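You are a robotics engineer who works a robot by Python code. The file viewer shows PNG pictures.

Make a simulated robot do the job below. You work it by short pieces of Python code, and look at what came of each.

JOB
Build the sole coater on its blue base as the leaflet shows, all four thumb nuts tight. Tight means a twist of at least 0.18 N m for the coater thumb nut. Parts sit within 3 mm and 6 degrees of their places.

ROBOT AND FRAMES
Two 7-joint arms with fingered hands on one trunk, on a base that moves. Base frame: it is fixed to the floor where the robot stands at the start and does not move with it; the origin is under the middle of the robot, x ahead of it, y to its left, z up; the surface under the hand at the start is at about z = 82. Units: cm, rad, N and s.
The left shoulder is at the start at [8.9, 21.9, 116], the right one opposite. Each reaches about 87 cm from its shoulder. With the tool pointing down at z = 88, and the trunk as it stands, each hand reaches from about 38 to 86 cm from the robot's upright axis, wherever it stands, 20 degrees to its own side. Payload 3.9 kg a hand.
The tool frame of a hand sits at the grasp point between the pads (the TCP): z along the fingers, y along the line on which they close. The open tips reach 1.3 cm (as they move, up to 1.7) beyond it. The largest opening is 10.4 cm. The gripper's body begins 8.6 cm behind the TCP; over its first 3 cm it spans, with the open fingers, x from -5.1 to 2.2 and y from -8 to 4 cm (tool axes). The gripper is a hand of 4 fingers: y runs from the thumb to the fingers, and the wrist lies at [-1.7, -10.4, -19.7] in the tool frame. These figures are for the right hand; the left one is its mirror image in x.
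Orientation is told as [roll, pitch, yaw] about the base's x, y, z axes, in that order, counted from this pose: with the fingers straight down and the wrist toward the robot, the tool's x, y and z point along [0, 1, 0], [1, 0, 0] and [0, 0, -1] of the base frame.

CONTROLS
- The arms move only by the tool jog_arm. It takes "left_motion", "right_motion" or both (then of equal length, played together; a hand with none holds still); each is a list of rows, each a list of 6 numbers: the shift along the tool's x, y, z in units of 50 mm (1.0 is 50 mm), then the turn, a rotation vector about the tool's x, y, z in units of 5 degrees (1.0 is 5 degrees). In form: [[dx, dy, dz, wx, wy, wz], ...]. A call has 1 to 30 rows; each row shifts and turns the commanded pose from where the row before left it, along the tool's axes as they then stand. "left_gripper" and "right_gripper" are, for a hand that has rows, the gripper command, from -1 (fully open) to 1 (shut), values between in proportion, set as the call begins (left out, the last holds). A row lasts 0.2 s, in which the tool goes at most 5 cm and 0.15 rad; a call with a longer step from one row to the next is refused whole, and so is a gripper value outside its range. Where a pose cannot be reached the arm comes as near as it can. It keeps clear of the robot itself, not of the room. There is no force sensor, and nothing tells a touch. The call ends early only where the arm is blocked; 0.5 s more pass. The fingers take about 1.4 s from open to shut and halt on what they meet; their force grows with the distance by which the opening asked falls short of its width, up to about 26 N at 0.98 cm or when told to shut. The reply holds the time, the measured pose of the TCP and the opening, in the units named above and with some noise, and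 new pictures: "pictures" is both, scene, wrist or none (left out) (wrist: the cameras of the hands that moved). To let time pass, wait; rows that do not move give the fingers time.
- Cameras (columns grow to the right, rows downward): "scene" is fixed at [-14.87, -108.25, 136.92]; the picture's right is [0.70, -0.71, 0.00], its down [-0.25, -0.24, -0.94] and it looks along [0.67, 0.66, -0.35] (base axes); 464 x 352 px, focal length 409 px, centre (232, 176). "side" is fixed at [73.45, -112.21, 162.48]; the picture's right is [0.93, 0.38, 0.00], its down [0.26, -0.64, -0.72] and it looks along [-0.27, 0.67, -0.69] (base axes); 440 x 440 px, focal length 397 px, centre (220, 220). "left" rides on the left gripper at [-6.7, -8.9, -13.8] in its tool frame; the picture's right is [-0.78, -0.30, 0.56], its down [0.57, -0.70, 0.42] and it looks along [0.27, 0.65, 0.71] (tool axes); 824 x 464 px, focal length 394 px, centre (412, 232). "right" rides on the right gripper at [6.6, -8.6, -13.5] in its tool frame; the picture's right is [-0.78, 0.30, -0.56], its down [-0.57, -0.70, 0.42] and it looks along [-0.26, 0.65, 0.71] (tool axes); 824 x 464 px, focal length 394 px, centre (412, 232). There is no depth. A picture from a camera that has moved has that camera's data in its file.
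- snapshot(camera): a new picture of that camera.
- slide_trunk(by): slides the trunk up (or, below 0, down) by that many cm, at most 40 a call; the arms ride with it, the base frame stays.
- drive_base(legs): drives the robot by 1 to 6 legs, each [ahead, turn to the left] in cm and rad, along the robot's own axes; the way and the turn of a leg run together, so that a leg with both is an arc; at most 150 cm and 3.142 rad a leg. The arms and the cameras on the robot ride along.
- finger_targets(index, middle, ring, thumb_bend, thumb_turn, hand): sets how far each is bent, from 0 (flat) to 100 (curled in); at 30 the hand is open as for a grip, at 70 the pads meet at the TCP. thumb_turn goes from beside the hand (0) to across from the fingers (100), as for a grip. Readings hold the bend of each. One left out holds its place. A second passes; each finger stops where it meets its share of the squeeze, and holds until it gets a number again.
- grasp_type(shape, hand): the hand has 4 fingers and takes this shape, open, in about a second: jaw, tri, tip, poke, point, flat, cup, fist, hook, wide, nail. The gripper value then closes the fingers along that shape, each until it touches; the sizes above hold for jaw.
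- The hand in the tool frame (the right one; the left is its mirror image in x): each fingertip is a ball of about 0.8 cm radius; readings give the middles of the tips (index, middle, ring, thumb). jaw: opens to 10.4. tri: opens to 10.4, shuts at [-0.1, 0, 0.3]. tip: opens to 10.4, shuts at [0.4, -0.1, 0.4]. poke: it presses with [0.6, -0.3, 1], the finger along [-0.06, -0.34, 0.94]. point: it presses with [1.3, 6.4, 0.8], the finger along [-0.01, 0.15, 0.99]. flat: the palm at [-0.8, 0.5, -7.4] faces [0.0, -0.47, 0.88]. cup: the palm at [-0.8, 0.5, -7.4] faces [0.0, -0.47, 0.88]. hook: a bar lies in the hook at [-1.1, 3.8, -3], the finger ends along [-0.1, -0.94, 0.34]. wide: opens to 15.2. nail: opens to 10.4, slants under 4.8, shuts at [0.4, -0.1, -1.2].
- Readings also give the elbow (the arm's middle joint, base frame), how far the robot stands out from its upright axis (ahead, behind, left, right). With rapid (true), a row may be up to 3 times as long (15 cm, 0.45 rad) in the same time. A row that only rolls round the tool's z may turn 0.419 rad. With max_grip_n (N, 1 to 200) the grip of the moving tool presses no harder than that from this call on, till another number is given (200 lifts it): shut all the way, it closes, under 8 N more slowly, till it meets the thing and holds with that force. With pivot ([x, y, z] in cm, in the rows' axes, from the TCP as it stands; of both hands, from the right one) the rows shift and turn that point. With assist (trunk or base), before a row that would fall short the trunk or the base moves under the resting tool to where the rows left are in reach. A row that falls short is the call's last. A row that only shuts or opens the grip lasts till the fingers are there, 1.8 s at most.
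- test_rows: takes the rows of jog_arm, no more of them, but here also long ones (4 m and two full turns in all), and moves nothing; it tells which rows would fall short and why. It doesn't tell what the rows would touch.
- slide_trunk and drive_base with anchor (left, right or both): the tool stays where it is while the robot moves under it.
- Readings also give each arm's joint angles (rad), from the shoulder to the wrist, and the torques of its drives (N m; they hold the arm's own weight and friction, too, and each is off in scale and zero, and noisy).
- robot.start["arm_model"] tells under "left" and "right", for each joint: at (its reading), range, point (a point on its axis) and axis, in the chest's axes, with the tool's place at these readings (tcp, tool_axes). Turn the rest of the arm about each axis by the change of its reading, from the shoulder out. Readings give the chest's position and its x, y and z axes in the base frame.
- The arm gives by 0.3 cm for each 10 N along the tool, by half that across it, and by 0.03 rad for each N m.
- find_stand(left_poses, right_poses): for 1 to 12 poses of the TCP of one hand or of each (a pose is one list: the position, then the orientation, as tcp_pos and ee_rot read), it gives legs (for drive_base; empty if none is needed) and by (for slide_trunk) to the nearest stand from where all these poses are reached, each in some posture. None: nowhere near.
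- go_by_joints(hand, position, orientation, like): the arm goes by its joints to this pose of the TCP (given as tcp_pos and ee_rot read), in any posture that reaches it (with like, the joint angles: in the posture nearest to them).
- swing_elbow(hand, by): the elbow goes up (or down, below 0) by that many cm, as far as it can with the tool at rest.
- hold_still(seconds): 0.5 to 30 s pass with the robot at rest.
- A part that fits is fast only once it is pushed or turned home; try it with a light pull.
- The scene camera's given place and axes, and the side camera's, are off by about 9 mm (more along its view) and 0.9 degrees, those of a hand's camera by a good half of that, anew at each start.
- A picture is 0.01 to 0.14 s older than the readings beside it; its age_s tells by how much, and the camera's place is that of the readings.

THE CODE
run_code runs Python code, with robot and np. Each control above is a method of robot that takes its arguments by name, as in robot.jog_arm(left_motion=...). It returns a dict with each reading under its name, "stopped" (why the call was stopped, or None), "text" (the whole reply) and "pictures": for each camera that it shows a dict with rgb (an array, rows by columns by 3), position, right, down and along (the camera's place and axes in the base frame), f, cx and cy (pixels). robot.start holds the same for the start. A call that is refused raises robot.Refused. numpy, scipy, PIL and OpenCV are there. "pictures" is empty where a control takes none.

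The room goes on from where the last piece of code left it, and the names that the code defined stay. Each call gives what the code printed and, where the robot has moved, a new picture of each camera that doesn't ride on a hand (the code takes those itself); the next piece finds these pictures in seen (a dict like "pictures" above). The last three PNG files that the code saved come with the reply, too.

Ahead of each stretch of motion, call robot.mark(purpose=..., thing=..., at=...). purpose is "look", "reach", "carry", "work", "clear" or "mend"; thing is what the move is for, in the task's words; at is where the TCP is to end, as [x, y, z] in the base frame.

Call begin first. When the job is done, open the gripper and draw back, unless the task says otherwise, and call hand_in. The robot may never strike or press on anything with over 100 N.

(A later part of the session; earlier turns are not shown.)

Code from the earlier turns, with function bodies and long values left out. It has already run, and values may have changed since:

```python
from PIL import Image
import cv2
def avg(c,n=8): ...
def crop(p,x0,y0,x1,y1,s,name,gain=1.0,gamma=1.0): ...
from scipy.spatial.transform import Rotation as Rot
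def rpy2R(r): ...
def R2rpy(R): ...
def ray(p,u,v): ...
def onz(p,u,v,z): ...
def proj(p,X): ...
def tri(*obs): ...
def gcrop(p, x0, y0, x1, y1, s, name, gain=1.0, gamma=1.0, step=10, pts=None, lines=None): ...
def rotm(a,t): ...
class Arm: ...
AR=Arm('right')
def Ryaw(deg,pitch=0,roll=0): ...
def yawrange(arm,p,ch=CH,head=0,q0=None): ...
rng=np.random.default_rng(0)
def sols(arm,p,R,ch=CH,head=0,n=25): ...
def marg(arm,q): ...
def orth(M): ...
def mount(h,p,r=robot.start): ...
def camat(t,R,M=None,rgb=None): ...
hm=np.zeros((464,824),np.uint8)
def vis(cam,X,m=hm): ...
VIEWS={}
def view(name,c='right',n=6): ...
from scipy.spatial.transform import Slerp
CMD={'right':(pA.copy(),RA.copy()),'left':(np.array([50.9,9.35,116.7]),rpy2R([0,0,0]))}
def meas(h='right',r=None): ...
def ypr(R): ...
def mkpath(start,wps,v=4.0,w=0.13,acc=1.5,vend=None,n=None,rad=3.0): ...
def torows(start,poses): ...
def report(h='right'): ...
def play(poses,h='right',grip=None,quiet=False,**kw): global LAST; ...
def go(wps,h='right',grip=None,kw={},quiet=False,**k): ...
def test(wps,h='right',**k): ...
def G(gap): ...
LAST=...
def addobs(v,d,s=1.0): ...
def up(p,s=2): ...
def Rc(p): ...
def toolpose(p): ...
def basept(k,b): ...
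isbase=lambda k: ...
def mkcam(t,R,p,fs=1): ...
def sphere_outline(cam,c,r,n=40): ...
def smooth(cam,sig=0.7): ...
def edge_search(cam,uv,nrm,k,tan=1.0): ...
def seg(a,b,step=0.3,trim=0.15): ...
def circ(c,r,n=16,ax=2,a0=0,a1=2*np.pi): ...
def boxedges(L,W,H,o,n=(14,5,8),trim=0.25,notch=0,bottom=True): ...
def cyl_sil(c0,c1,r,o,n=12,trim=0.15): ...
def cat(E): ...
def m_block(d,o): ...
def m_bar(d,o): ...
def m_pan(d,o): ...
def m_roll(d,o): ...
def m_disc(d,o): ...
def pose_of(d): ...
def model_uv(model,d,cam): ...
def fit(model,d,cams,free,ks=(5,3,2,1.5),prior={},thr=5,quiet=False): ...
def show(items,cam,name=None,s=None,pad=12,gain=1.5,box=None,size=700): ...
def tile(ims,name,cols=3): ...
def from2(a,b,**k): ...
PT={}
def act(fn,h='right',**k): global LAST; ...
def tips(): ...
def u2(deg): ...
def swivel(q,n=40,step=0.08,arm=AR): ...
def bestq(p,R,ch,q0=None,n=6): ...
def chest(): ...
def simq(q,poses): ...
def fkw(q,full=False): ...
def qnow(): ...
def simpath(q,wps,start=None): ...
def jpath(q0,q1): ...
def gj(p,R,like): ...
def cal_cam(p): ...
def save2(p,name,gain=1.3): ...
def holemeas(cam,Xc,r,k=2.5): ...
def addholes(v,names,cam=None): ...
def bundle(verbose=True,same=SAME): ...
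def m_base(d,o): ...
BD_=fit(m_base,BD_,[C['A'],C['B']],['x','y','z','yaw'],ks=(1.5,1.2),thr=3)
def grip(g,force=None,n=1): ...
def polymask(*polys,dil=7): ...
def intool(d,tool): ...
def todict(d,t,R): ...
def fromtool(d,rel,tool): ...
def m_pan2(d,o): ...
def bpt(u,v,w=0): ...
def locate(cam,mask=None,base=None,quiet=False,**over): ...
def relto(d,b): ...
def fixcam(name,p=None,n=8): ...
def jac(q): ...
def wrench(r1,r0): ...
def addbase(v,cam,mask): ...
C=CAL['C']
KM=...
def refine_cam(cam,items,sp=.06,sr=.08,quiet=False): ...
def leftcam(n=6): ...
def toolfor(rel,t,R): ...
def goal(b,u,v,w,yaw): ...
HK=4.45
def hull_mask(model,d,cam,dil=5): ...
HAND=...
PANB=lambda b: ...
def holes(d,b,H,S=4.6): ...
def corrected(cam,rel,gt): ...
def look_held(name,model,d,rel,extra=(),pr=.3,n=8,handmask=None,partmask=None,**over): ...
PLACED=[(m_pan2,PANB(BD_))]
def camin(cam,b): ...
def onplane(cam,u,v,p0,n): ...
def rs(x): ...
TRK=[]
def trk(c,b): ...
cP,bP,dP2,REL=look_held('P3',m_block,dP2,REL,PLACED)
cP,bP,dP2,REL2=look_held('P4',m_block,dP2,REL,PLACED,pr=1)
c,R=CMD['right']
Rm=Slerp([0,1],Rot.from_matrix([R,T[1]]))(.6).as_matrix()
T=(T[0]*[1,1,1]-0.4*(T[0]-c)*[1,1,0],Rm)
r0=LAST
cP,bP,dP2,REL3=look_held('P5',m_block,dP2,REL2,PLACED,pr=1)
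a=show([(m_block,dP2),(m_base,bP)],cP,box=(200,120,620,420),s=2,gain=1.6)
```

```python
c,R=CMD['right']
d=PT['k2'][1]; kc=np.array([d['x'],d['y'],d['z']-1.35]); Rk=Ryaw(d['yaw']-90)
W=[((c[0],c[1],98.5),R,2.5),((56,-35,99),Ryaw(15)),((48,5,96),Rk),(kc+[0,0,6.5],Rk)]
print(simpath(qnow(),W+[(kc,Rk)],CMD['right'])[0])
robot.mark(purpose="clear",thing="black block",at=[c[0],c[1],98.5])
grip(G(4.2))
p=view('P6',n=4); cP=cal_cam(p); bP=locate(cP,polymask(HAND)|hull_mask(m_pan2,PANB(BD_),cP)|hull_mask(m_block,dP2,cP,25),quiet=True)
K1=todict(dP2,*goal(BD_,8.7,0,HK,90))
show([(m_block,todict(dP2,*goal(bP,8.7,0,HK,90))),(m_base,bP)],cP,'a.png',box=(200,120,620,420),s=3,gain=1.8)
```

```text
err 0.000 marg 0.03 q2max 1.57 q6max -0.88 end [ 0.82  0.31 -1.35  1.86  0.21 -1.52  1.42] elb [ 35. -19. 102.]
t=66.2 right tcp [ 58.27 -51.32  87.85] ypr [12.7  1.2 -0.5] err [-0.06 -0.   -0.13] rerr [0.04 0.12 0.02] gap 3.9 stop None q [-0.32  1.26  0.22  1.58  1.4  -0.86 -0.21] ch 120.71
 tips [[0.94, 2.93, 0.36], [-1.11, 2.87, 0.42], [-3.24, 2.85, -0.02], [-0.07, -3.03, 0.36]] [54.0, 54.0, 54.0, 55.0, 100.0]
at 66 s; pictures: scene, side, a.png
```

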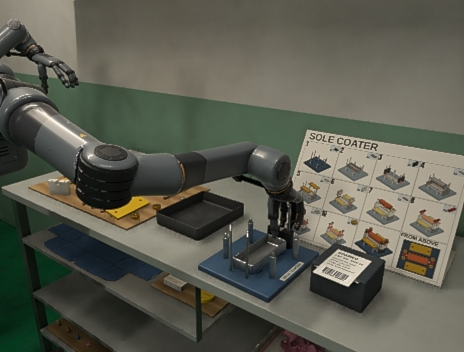

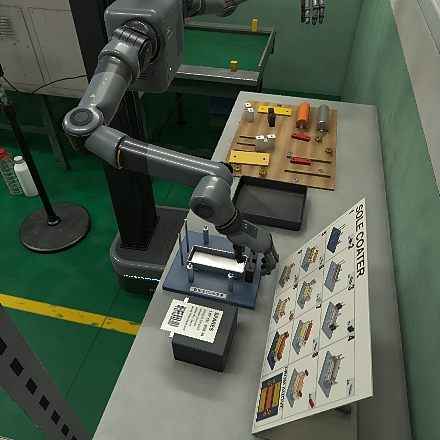

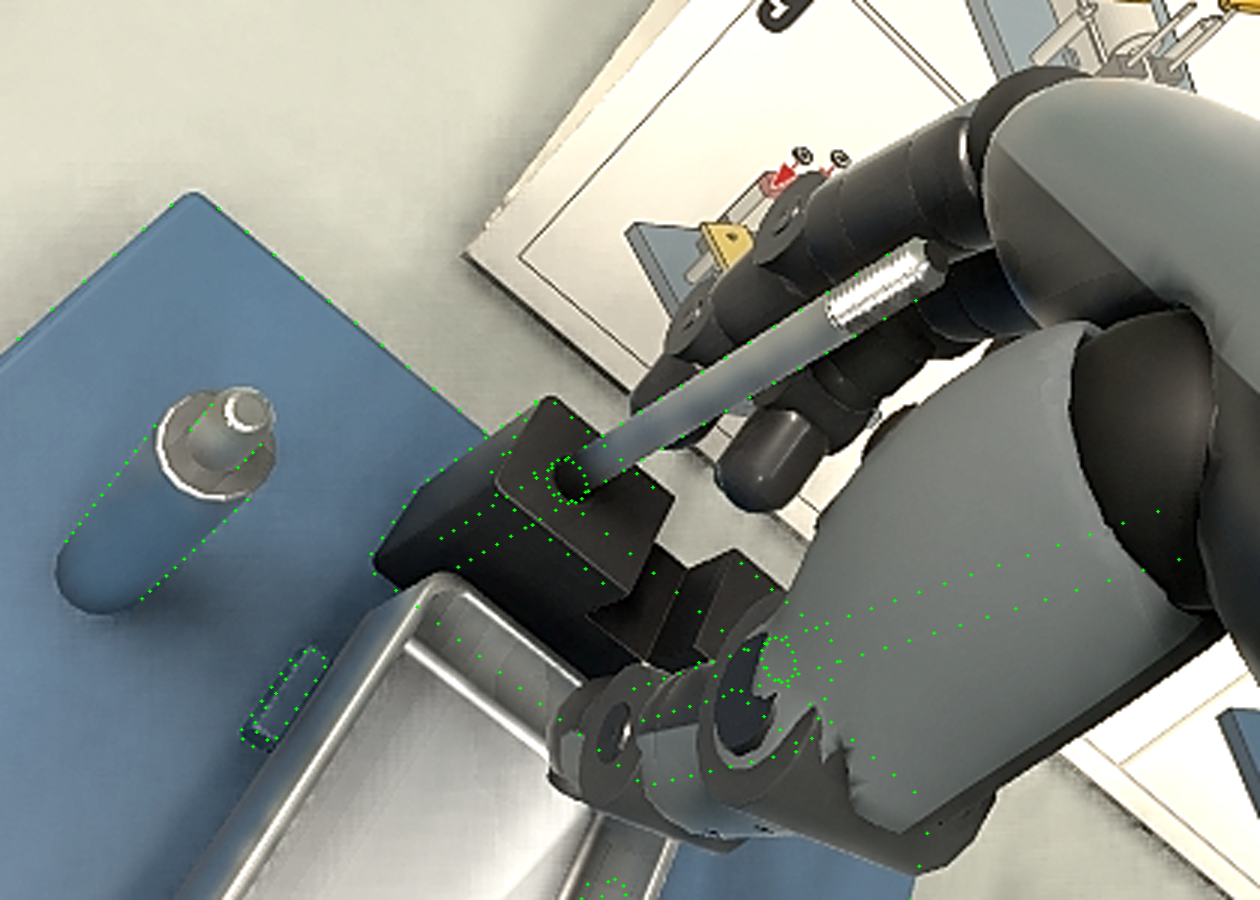

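```python
def score(q,wps,start):
    po=mkpath(start,wps,v=4,w=.13); Q,E=simq(q,po); m=min(marg(AR,x) for x in Q)
    return min(m,.25)-E.max()*20-max(0,Q[:,1].max()-1.75)*.5-max(0,Q[:,5].max()+.45)*.5-len(po)*.004,m,Q[-1],len(po)
def plan_via(pre,post,zr=(97,101),n=60,tail=(),xr=(46,62),q=None,start=None):
    q=qnow() if q is None else q; start=CMD['right'] if start is None else start
    a=pre[-1] if pre else start; b=post[0]; ya,yb=ypr(a[1])[0],ypr(b[1])[0]; best=None
    for i in range(n):
        f=rng.uniform(.35,.65); y=a[0][1]+(b[0][1]-a[0][1])*f
        if i==0: via=((np.array(a[0])+b[0])/2,Ryaw((ya+yb)/2)); via[0][2]=np.clip(via[0][2],*zr)
        else: via=(np.array([rng.uniform(*xr),y,rng.uniform(*zr)]),Ryaw(ya+(yb-ya)*rng.uniform(0.1,.9)))
        s=score(q,list(pre)+[via]+list(post)+list(tail),start)
        if best is None or s[0]>best[0][0]+.002: best=(s,via)
    print('via',best[1][0].round(1),ypr(best[1][1])[0].round(),'marg %.2f'%best[0][1],best[0][2].round(2),best[0][3])
    return list(pre)+[best[1]]+list(post)
W=plan_via([((c[0],c[1],98.5),R,2.5)],[(kc+[0,0,6.5],Rk)],tail=[(kc,Rk)],n=40); test(W+[(kc,Rk)])
```

```text
via [59.  -7.2 97.7] 22.0 marg 0.27 [ 0.82  0.31 -1.34  1.86  0.21 -1.52  1.42] 27
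every row is in reach
right fingertips at the last pose, as now bent (base frame): [[43.9, 23.9, 85.7], [44.7, 22.1, 85.7], [45.6, 20.1, 86.1], [38.9, 20.7, 85.8]]
at 66 s; pictures: scene, side
```

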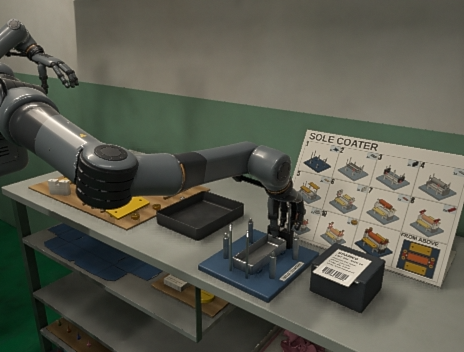

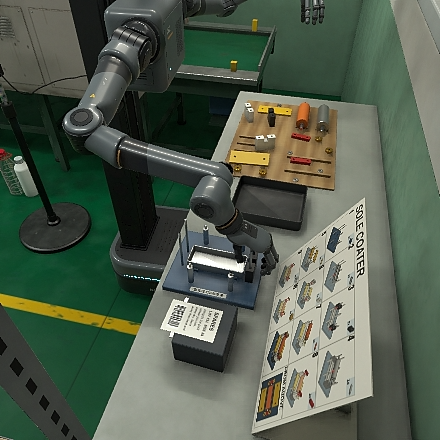

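```python
OPENM=[(372,372),(385,345),(430,335),(445,315),(470,285),(425,280),(412,255),(420,230),(445,190),(470,170),(520,155),(530,143),(560,142),(610,155),(680,185),(824,255),(824,464),(640,464),(600,340),(520,418),(470,410),(440,420),(385,400)]
def recheck(k,name,mask=None,tol=.25):
    p=view(name,n=4); c=cal_cam(p); c['mask']=polymask(OPENM) if mask is None else mask; m,d=PT[k]
    fr=['x','y']+(['yaw'] if 'yaw' in d else [])
    e=fit(m,d,[c,leftcam(3)],fr,ks=(5,3,2,1.5),quiet=True); df=[round(e[f]-d[f],2) for f in fr]; print(k,'moved',df)
    im=show([(m,d)],c,pad=25,gain=1.6,size=500)
    if max(abs(df[0]),abs(df[1]))>tol: Image.fromarray(im).save('a.png'); raise RuntimeError('moved')
    return c,im
robot.mark(purpose="reach",thing="black block",at=kc.tolist())
go(W)
c0,im0=recheck('k2','Q0')
go([(kc+[0,0,3],Rk,1.5),(kc,Rk,1.0)])
c1,im1=recheck('k2','Q1')
tile([im0,im1],'a.png')
grip(1,7)
p=view('Q2',n=4); cO=cal_cam(p); cO['mask']=polymask(KM); cL=leftcam(4)
PT['k2'][1].update({k:PT['k1'][1][k] for k in 'LWHr'})
d2=fit(m_block,fromtool(PT['k2'][1],(np.array([0,-.15,-1.35]),REL[1]),cO['tool']),[cO,cL],['x','y','z','yaw','rx','ry'],ks=(6,4,3,2,1.5))
print(intool(d2,cO['tool']))
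tile([show([(m_block,d2)],cO,box=(280,200,560,464),s=3,gain=1.8),show([(m_block,d2)],cL,pad=35,gain=1.6)],'b.png',2)
```

```text
t=71.8 right tcp [41.64 21.87 92.45] ypr [24.2 -0.1 -0.1] err [-0.01 -0.03 -0.05] rerr [-0.01 -0.13 -0.04] gap 3.9 stop None q [ 0.86  0.3  -1.23  1.96  0.28 -1.66  1.35] ch 120.82
k2 moved [0.01, -0.01, 0.21]
t=73.5 right tcp [41.54 21.83 85.98] ypr [24.2 -0.2 -0.1] err [-0.11 -0.07 -0.02] rerr [ 0.02 -0.18 -0.04] gap 3.9 stop None q [ 0.8   0.31 -1.34  1.87  0.19 -1.52  1.4 ] ch 120.83
k2 moved [0.02, -0.06, 0.39]
t=75.2 right tcp [41.53 21.84 86.01] ypr [24.2 -0.1 -0.1] err [-0.12 -0.06  0.01] rerr [-0.01 -0.13 -0.04] gap 1.31 stop None q [ 0.8   0.31 -1.33  1.87  0.19 -1.52  1.4 ] ch 120.82
 tips [[0.72, 1.52, 0.38], [-1.14, 1.64, 0.35], [-3.11, 1.48, 0.07], [0.02, -1.69, 0.28]] [64.0, 64.0, 65.0, 66.0, 100.0]
x=41.45(0.01) y=21.72(0.01) z=87.30(0.01) yaw=112.73(0.13) rx=-1.03(0.10) ry=-0.05(0.13) n [53, 102] rms 0.23
(array([ 0.013, -0.115, -1.306]), array([[ 1.   ,  0.025, -0.003],
       [ 0.025, -1.   , -0.016],
       [-0.003,  0.016, -1.   ]]))
at 75 s; pictures: scene, side, a.png, b.png
```

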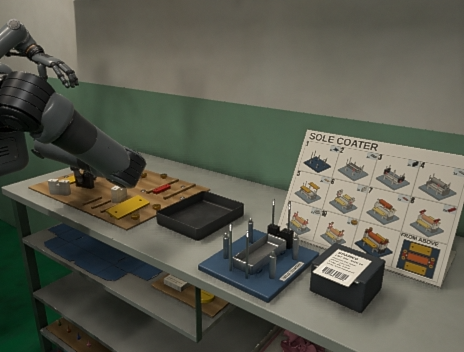

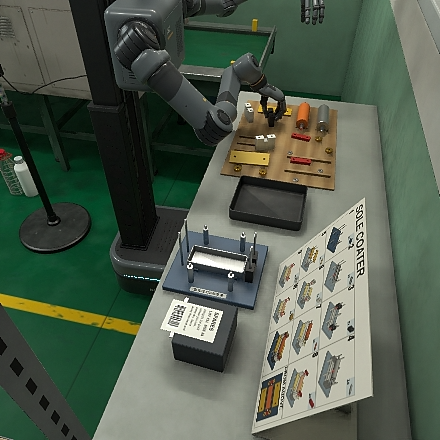

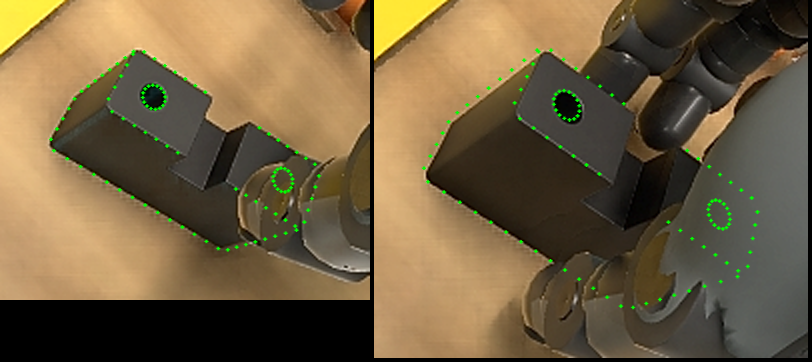

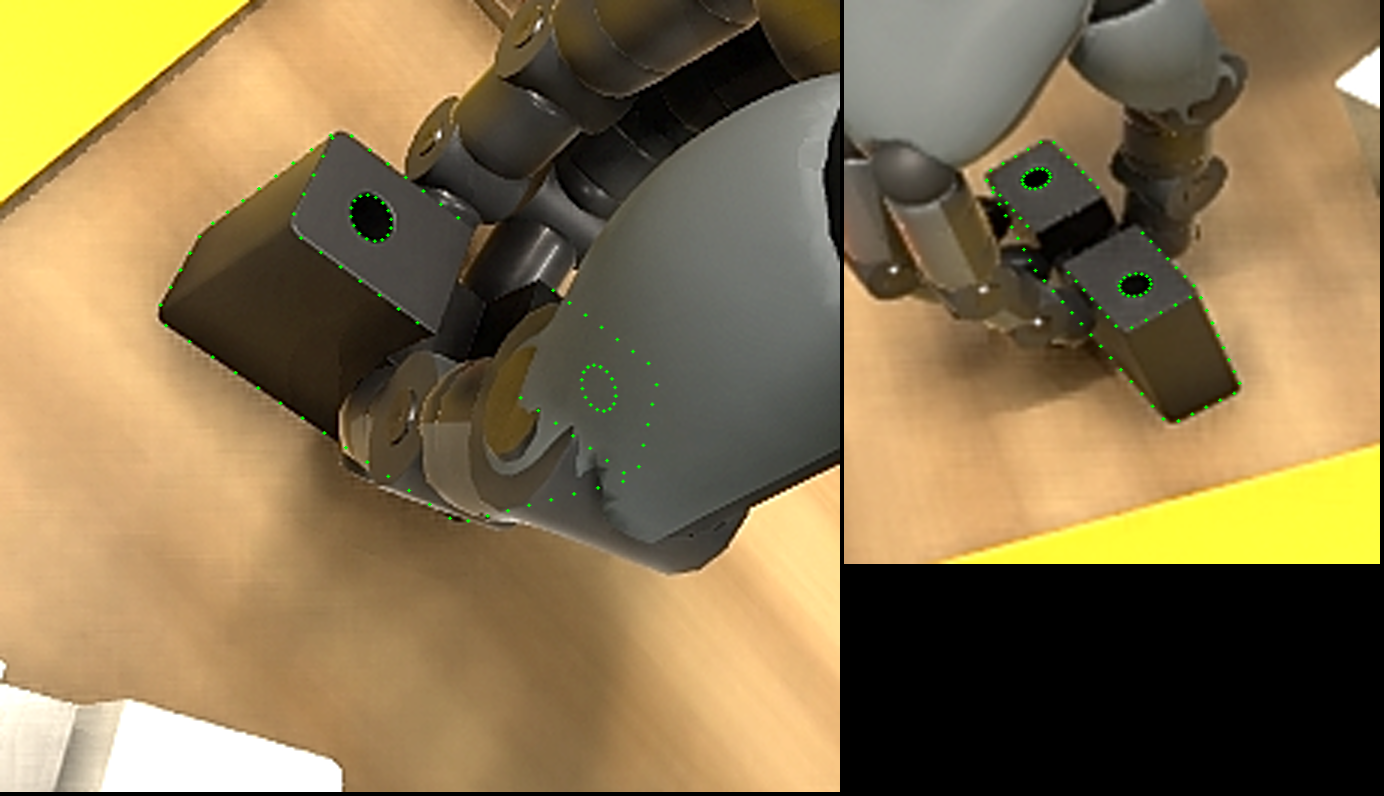

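```python
cO=refine_cam(cO,[PT[k] for k in('y2','h2','ro')])
d2=fit(m_block,d2,[cO,cL],['x','y','z','yaw','rx','ry'],ks=(1.5,1.2)); REL=intool(d2,cO['tool']); print(REL[0])
c,R=CMD['right']
tg=toolfor(REL,*goal(BD_,-8.7,0,11.8+HK+.4,90))
W=plan_via([(c+[0,0,7],R,2)],[(tg[0]+[1.5,8,1.3],tg[1]),(tg[0]+[0,0,1.3],tg[1],2),(tg[0],tg[1],.8)],tail=[(tg[0]-[0,0,11],tg[1])],n=40); test(W+[(tg[0]-[0,0,11],tg[1])])
```

```text
cam shift [-0.04  0.09  0.03] [ 0.03  0.01 -0.04]
x=41.41(0.01) y=21.80(0.01) z=87.35(0.01) yaw=112.89(0.14) rx=-1.06(0.11) ry=0.09(0.15) n [51, 96] rms 0.23
[ 0.005 -0.116 -1.331]
via [ 59.3 -18.   97.2] 12.0 marg 0.13 [-0.91  0.89  0.71  2.    1.35 -0.91 -0.29] 34
every row is in reach
right fingertips at the last pose, as now bent (base frame): [[42.2, -52.5, 87.5], [42.6, -54.3, 87.5], [42.8, -56.3, 87.9], [39.2, -53.7, 87.7]]
at 75 s; pictures: scene, side
```

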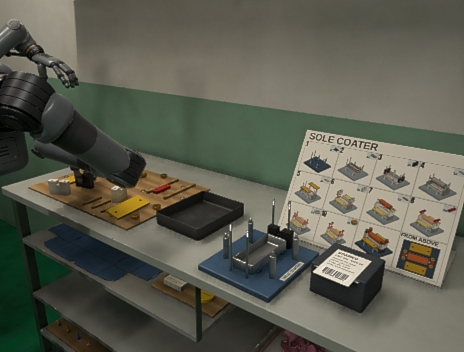

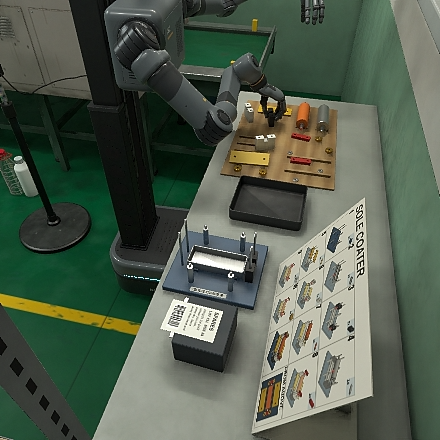

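```python
robot.mark(purpose="carry",thing="black block",at=bpt(-8.7,0,4.6).tolist())
go(W)
PLACED=[(m_pan2,PANB(BD_)),(m_block,K1)]
cP,bP,dP2,REL=look_held('Q3',m_block,d2,REL,PLACED,pr=.5); print(holes(dP2,bP,HK),REL[0]); trk(cP,bP)
show([(m_block,dP2),(m_base,bP)],cP,'a.png',box=(100,100,600,464),s=3,gain=1.6)
```

```text
t=81.6 right tcp [ 40.83 -53.36  99.04] ypr [ 8.   0.9 -0.1] err [-0.12  0.1   0.14] rerr [-0.13 -0.08 -0.14] gap 1.32 stop None q [-0.84  0.86  1.    2.1   1.41 -1.25 -0.22] ch 120.57
(array([[-8.797,  2.164, 12.358],
       [-8.776, -2.436, 12.361]]), array([ 0.247,  0.036, 90.258])) [ 0.015 -0.116 -1.333]
true-cmd [-0.05  -0.156  0.158] [-0.27  0.03 -0.05]
at 82 s; pictures: scene, side, a.png
```

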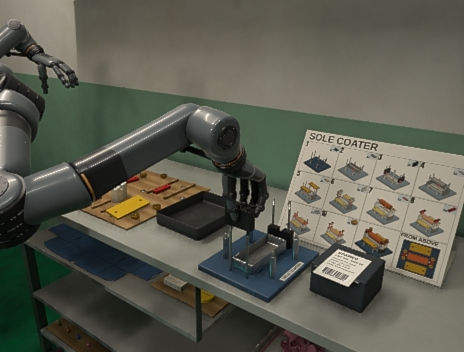

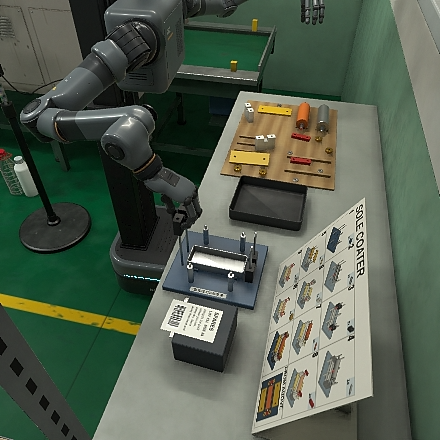

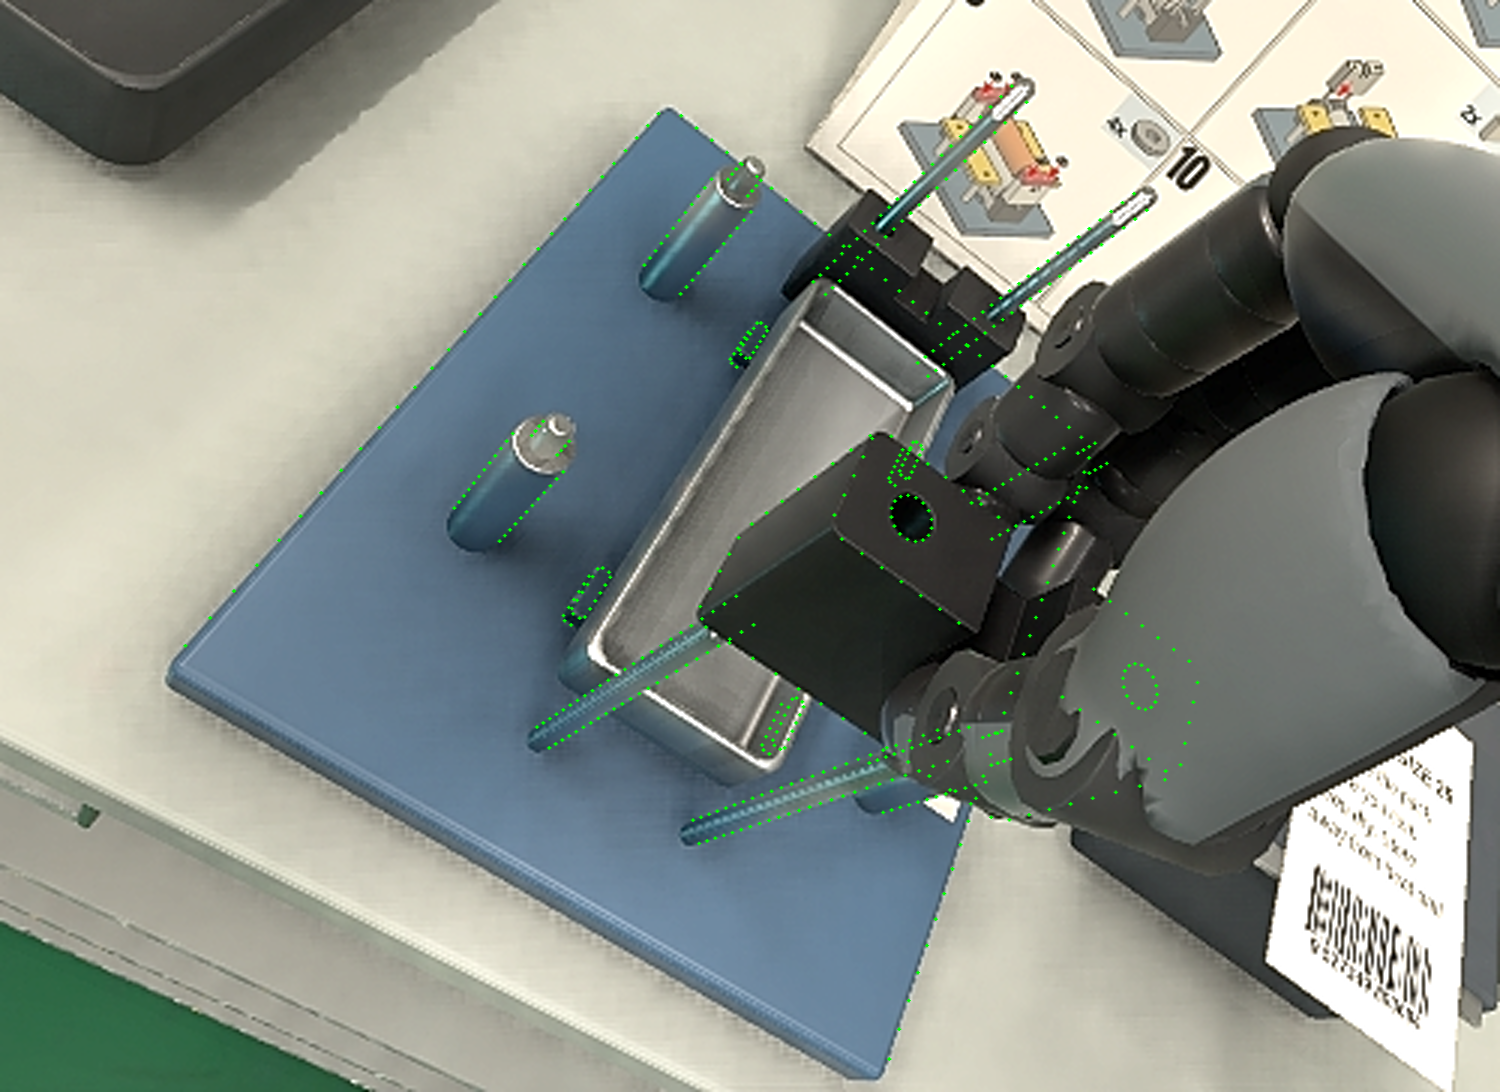

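```python
def errto(d,b,u,v,H,yaw):
    t,R=intool(d,pose_of(b)); bt=t+R@[0,0,-H]; Rg=Rot.from_euler('z',yaw,degrees=True).as_matrix()
    return bt-[u,v,0],np.degrees(Rot.from_matrix(R@Rg.T).as_rotvec())
def nudge(cam,b,d,u,v,H,yaw,w,gain=.85,rtol=(.5,.5,.35),speed=.35):
    e,r=errto(d,b,u,v,H,yaw); tb,Rb_=pose_of(b); c,R=CMD['right']
    r=np.where(abs(r)>np.array(rtol),r,0); dR=Rot.from_rotvec(-Rb_@np.radians(r)).as_matrix()
    t,Rd=pose_of(d); lever=cam['tool'][0]-(t+Rd@[0,0,-H])
    dp=Rb_@np.array([-gain*e[0],-gain*e[1],w-e[2]])+dR@lever-lever
    return c+dp,dR@R
def servo(tag,model,state,u,v,H,yaw,ws,placed,tol=.06,ytol=.6,**kw):
    c,b,d,rel=state
    for i,w in enumerate(ws):
        e,r=errto(d,b,u,v,H,yaw)
        if i>0 and np.hypot(*e[:2])<tol and abs(r[2])<ytol: break
        go([nudge(c,b,d,u,v,H,yaw,w)],v=.35,quiet=True)
        c,b,d,rel=look_held(f'{tag}{i}',model,d,rel,placed,**kw); e,r=errto(d,b,u,v,H,yaw); print('servo',e.round(3),r.round(2),rel[0].round(2),end=' '); trk(c,b)
    return c,b,d,rel
ST=servo('Q4',m_block,(cP,bP,dP2,REL),-8.7,0,HK,90,[12.05,11.95],PLACED)
e,r=errto(ST[2],ST[1],-8.7,0,HK,90)
if np.hypot(*e[:2])<.08:
    go([nudge(*ST[:3],-8.7,0,HK,90,11.0,gain=.5,rtol=(9,9,9))],v=.25)
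    ST=look_held('Q5',m_block,ST[2],ST[3],PLACED,pr=1); print(errto(ST[2],ST[1],-8.7,0,HK,90),ST[3][0]); trk(*ST[:2])
```

```text
servo [ 0.017  0.044 12.012] [-0.08  0.53  0.25] [ 0.02 -0.1  -1.33] true-cmd [-0.017 -0.089  0.119] [-0.25  0.01 -0.04]
t=83.5 right tcp [ 40.82 -53.53  97.53] ypr [ 8.   0.9 -0.1] err [-0.18 -0.17 -0.05] rerr [-0.13 -0.08 -0.14] gap 1.32 stop None q [-0.83  0.84  0.97  2.1   1.39 -1.23 -0.23] ch 120.57
(array([-0.071, -0.024, 11.   ]), array([0.174, 0.341, 0.429])) [ 0.009 -0.109 -1.331]
true-cmd [-0.101 -0.155  0.121] [-0.28  0.04 -0.04]
at 84 s; pictures: scene, side
```

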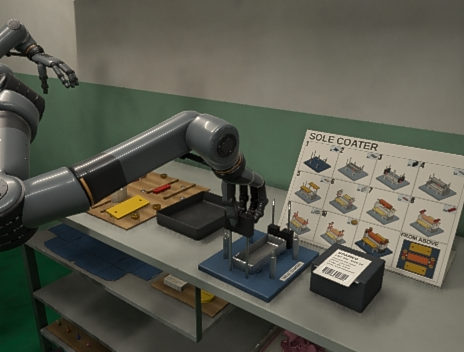

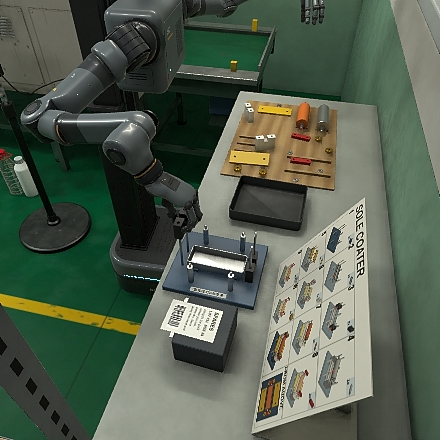

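```python
T=nudge(*ST[:3],-8.7,0,HK,90,1.4,gain=.7,rtol=(9,9,9)); c,R=CMD['right']
go([((T[0][0],T[0][1],c[2]-2.0),R,.6),(T[0],R,1.1)])
ST=look_held('Q6',m_block,ST[2],ST[3],PLACED,pr=1); print(errto(ST[2],ST[1],-8.7,0,HK,90),ST[3][0]); trk(*ST[:2])
if abs(ST[3][0][2]+1.33)<.2:
    robot.mark(purpose="clear",thing="black block",at=[c[0],c[1],98.5])
    grip(G(4.2))
p=view('Q7',n=6); cP=cal_cam(p); bP=locate(cP,polymask(OPENM)|hull_mask(m_pan2,PANB(BD_),cP)|hull_mask(m_block,ST[2],cP,25)|hull_mask(m_block,K1,cP),quiet=True)
K2=todict(K1,*goal(BD_,-8.7,0,HK,90)); PLACED.append((m_block,K2))
show([(m_block,todict(K1,*goal(bP,s*8.7,0,HK,90))) for s in(1,-1)]+[(m_base,bP)],cP,'a.png',box=(200,20,640,420),s=3,gain=1.8)
a=gcrop(VIEWS['M'],140,170,240,275,8,None,1.5,.8,10);b=gcrop(VIEWS['M'],235,125,330,215,8,None,1.5,.8,10);tile([a,b],'b.png')
```

```text
t=86.7 right tcp [ 40.89 -53.29  88.02] ypr [ 8.   0.9 -0.1] err [-0.17  0.04  0.04] rerr [-0.13 -0.08 -0.14] gap 1.32 stop None q [-0.8   0.77  0.74  2.02  1.26 -1.05 -0.31] ch 120.56
(array([-0.084,  0.091,  1.408]), array([0.02 , 0.248, 0.355])) [ 0.017 -0.127 -1.332]
true-cmd [-0.175 -0.068  0.128] [-0.24  0.07 -0.01]
t=88.0 right tcp [ 41.04 -53.28  88.05] ypr [ 8.   0.9 -0.1] err [-0.02  0.05  0.07] rerr [-0.13 -0.08 -0.14] gap 4.17 stop None q [-0.8   0.77  0.74  2.02  1.26 -1.05 -0.31] ch 120.56
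 tips [[0.93, 2.84, 0.38], [-1.07, 2.92, 0.34], [-3.26, 2.89, 0.0], [0.0, -3.03, 0.36]] [53.0, 54.0, 54.0, 56.0, 100.0]
at 88 s; pictures: scene, side, a.png, b.png
```

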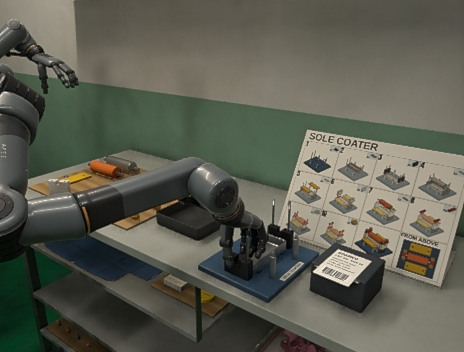

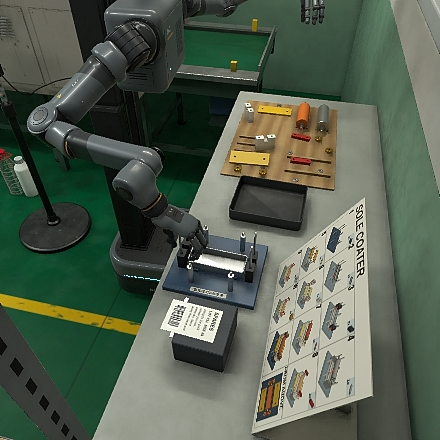

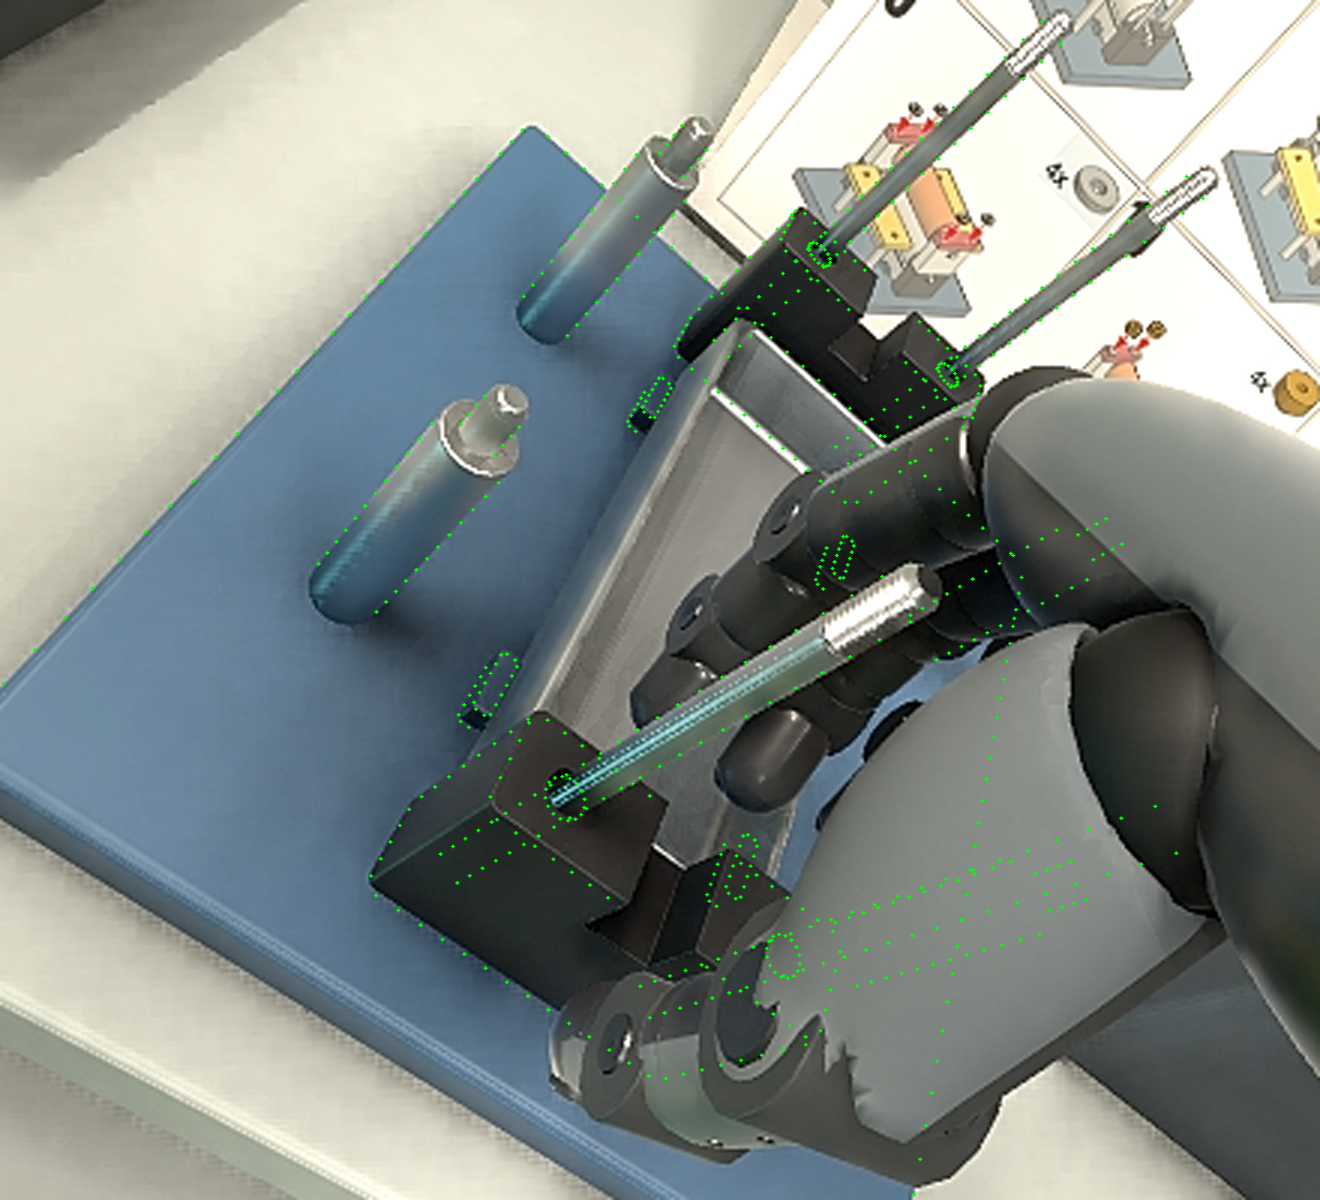

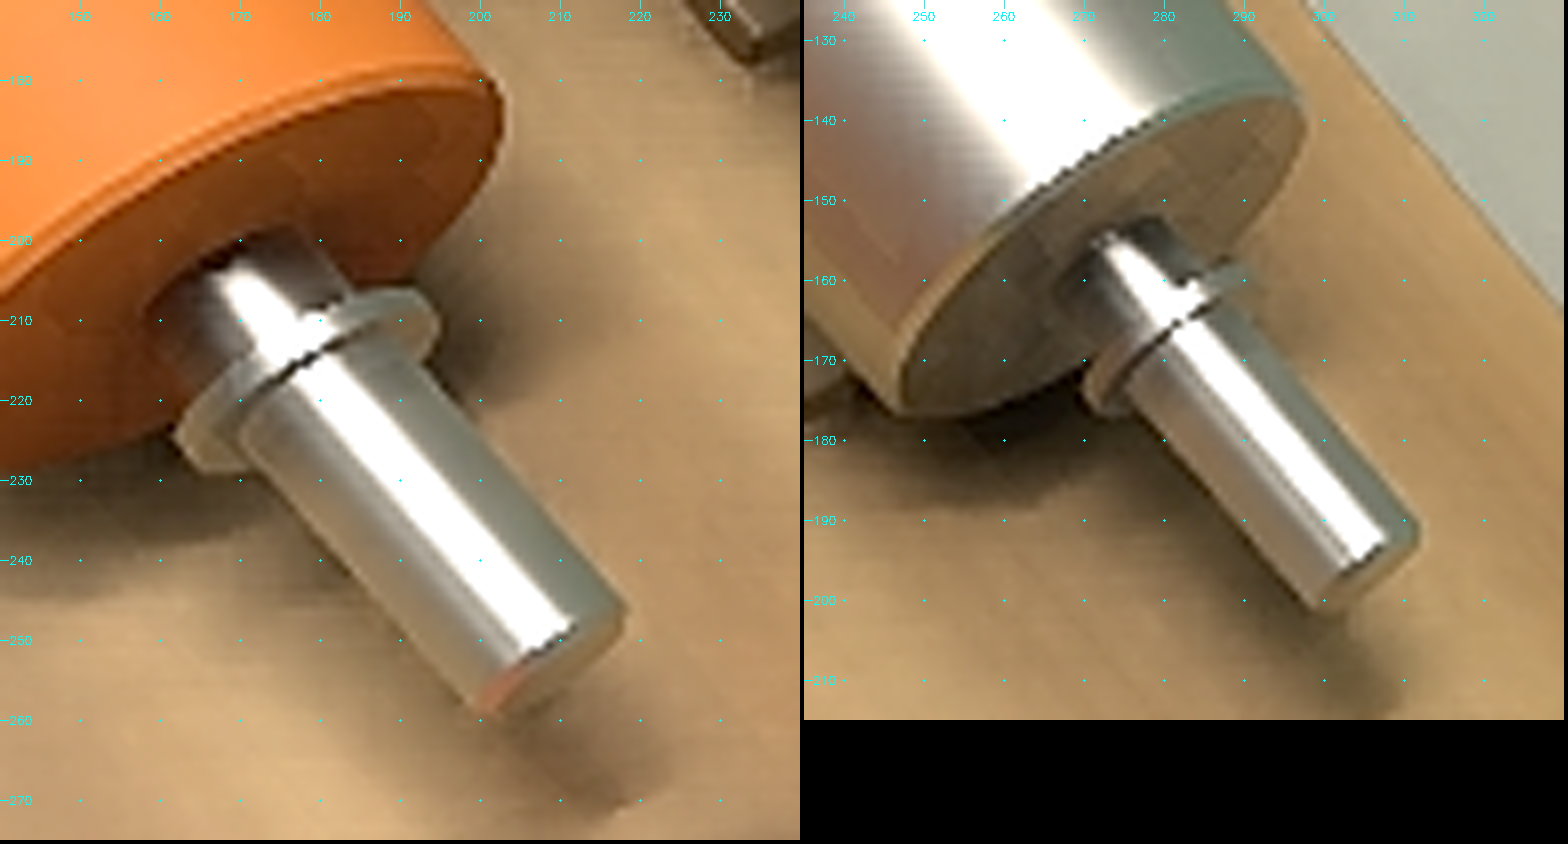

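```python
def m_roll2(d,o):
    E=cyl_sil((-d['L']/2,0,0),(d['L']/2,0,0),d['R'],o,30,.3)
    for s in(1,-1):
        near=s*o[0]>d['L']/2
        E+=[(a,b,near or abs(o[0])<d['L']/2+6) for a,b,_ in cyl_sil((s*(d['A']/2-1.9),0,0),(s*d['A']/2,0,0),d['r'],o,10,.15)]
        Pc,Tc=circ((s*(d['L']/2-.05),0,0),d['R']-.02,36,0); nr=Pc*[0,1,1]; fr=((o-Pc)*nr).sum(1)>0
        E.append((Pc,Tc,(~fr) if near else fr))
        Pc,Tc=circ((s*(d['A']/2-.03),0,0),d['r']-.02,14,0); nr=Pc*[0,1,1]; fr=((o-Pc)*nr).sum(1)>0
        E.append((Pc,Tc,(~fr) if s*o[0]>d['A']/2 else fr))
    return cat(E)
cM=C['M']
for k in('ro','rs'):
    d=dict(PT[k][1],r=.5,R=2.2,A=20.4)
    d=fit(m_roll2,d,[C['C'],C['L1'],cM],['x','y','z','yaw','L','R','A','r'],ks=(2.5,2,1.5,1.2)); PT[k]=(m_roll2,d)
def axpos(cam,uv,d):
    t,R=pose_of(d); o,dd=ray(cam,*uv); a=R[:,0]; s=np.linalg.lstsq(np.c_[a,-dd],o-t,rcond=None)[0]; return s[0],np.linalg.norm(t+a*s[0]-o-dd*s[1])
print('collar outer',axpos(cM,((165.5+194.5)/2,(228+209.5)/2),PT['ro'][1]),'inner',axpos(cM,((162+191.5)/2,(224.5+206.5)/2),PT['ro'][1]),'R',axpos(cM,(194.5,209.5),PT['ro'][1]),'end',axpos(cM,(209.5,253.3),PT['ro'][1]))
print('rs collar outer',axpos(cM,((272.5+292)/2,(176.5+160)/2),PT['rs'][1]),'end',axpos(cM,(306,196.3),PT['rs'][1]))
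# notch from view N
cN=cal_cam(VIEWS['N']); d=PT['k1'][1]; t,R=pose_of(d)
for uv in [(440,328),(397,350),(460,394),(541,271),(475,212)]:
    u_,v_=uv[0]/3+280,uv[1]/3+200; s=1 if uv[0]<465 else -1
    print((R.T@(onplane(cN,u_,v_,t+R[:,1]*s*1.0,R[:,1])-t)).round(2))
tile([show([PT['rs']],cM,size=700),show([PT['rs']],C['L1'],size=700)],'a.png')
d=PT['rs'][1]; Rr=Ryaw(d['yaw']-90); rc=np.array([d['x'],d['y'],d['z']+.25])+Rr[:,0]*0.5
c,R=CMD['right']
W=plan_via([((c[0],c[1],98.5),R,2.5)],[(rc+[0,0,7],Rr)],tail=[(rc,Rr)],n=40); test(W+[(rc,Rr)])
qe=score(qnow(),W+[(rc,Rr)],CMD['right'])[2]
for y in(-83,97):
    plan_via([(rc+[0,0,8],Rr,2)],[(bpt(0,0,15),Ryaw(y))],tail=[(bpt(0,0,4),Ryaw(y))],n=20,q=qe,start=(rc,Rr))
```

```text
x=52.71(0.01) y=27.77(0.01) z=85.06(0.01) yaw=98.86(0.03) L=13.20(0.02) R=2.20(0.00) A=20.19(0.03) r=0.59(0.00) n [98, 118, 94] rms 0.23
x=60.16(0.01) y=28.92(0.01) z=85.06(0.01) yaw=98.79(0.03) L=13.22(0.02) R=2.19(0.00) A=20.16(0.04) r=0.59(0.00) n [103, 121, 104] rms 0.18
collar outer (np.float64(-7.600025936664761), np.float64(0.008031373778717212)) inner (np.float64(-7.353765473077738), np.float64(0.008120826308677375)) R (np.float64(-7.612056818286338), np.float64(0.8890068458708807)) end (np.float64(-10.084405262392657), np.float64(0.014561397431228335))
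rs collar outer (np.float64(-7.571018168321899), np.float64(0.008282191882436505)) end (np.float64(-10.071411244484887), np.float64(0.011869127519865989))
[ 0.75  1.   -0.05]
[ 0.72  1.   -1.17]
[-0.56  1.   -1.2 ]
[-0.66 -1.   -0.09]
[ 0.89 -1.    0.12]
via [ 60.8 -16.2 100.8] 8.0 marg 0.17 [ 1.18 -0.05 -1.27  0.88  0.48 -1.19  1.39] 30
every row is in reach
right fingertips at the last pose, as now bent (base frame): [[62.7, 30.8, 85.0], [63.1, 28.8, 85.0], [63.4, 26.7, 85.4], [57.1, 29.0, 85.1]]
via [ 58.6 -16.4  98.2] -20.0 marg 0.20 [-0.44  1.26  0.08  1.92  0.58 -1.55  1.93] 30
via [ 61.  -17.4  98.2] 76.0 marg 0.36 [ 0.24  1.53 -0.51  1.04  2.28 -1.58 -2.02] 30
at 88 s; pictures: scene, side, a.png
```

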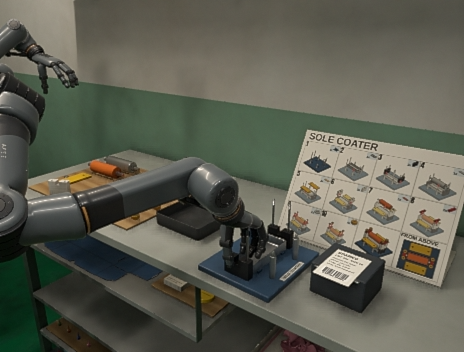

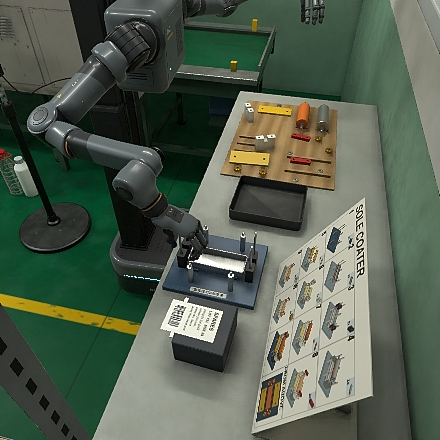

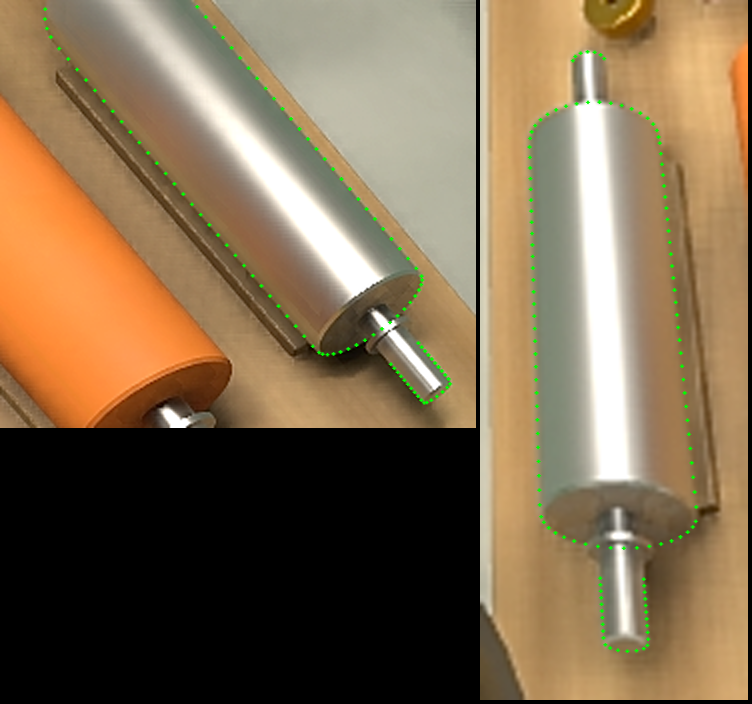

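```python
for k in('ro','rs'): PT[k][1].update(L=13.2,R=2.2,A=20.2,r=.595)
rc[2]=PT['rs'][1]['z']+.2
robot.mark(purpose="reach",thing="steel roller",at=rc.tolist())
play(mkpath(CMD['right'],W)[:7],quiet=True) if False else None
po=mkpath(CMD['right'],W)
play(po,grip=G(6.0))
c0,im0=recheck('rs','R0a',mask=cv2.dilate(hm,np.ones((15,15))))
go([(rc+[0,0,3],Rr,1.5),(rc,Rr,1.0)])
c1,im1=recheck('rs','R1a',mask=cv2.dilate(hm,np.ones((15,15))))
tile([im0,im1,show([PT['rs']],leftcam(3),pad=30)],'a.png'); print(tips().tolist())
```

```text
t=94.1 right tcp [60.01 29.47 92.51] ypr [ 8.5  0.1 -0.2] err [-0.07  0.06  0.2 ] rerr [-0.18  0.03 -0.31] gap 5.95 stop None q [ 1.22  0.   -1.15  1.03  0.48 -1.36  1.34] ch 120.76
rs moved [-0.01, -0.07, 0.17]
t=95.8 right tcp [60.16 29.54 85.37] ypr [ 8.4 -0.1 -0. ] err [0.08 0.13 0.11] rerr [ 0.02 -0.11 -0.37] gap 5.91 stop None q [ 1.21 -0.04 -1.33  0.88  0.55 -1.18  1.43] ch 120.72
rs moved [-0.08, 0.05, -0.03]
[[1.05, 3.74, 0.42], [-1.17, 3.79, 0.38], [-3.22, 3.81, -0.03], [0.0, -3.88, 0.29]]
at 96 s; pictures: scene, side, a.png
```

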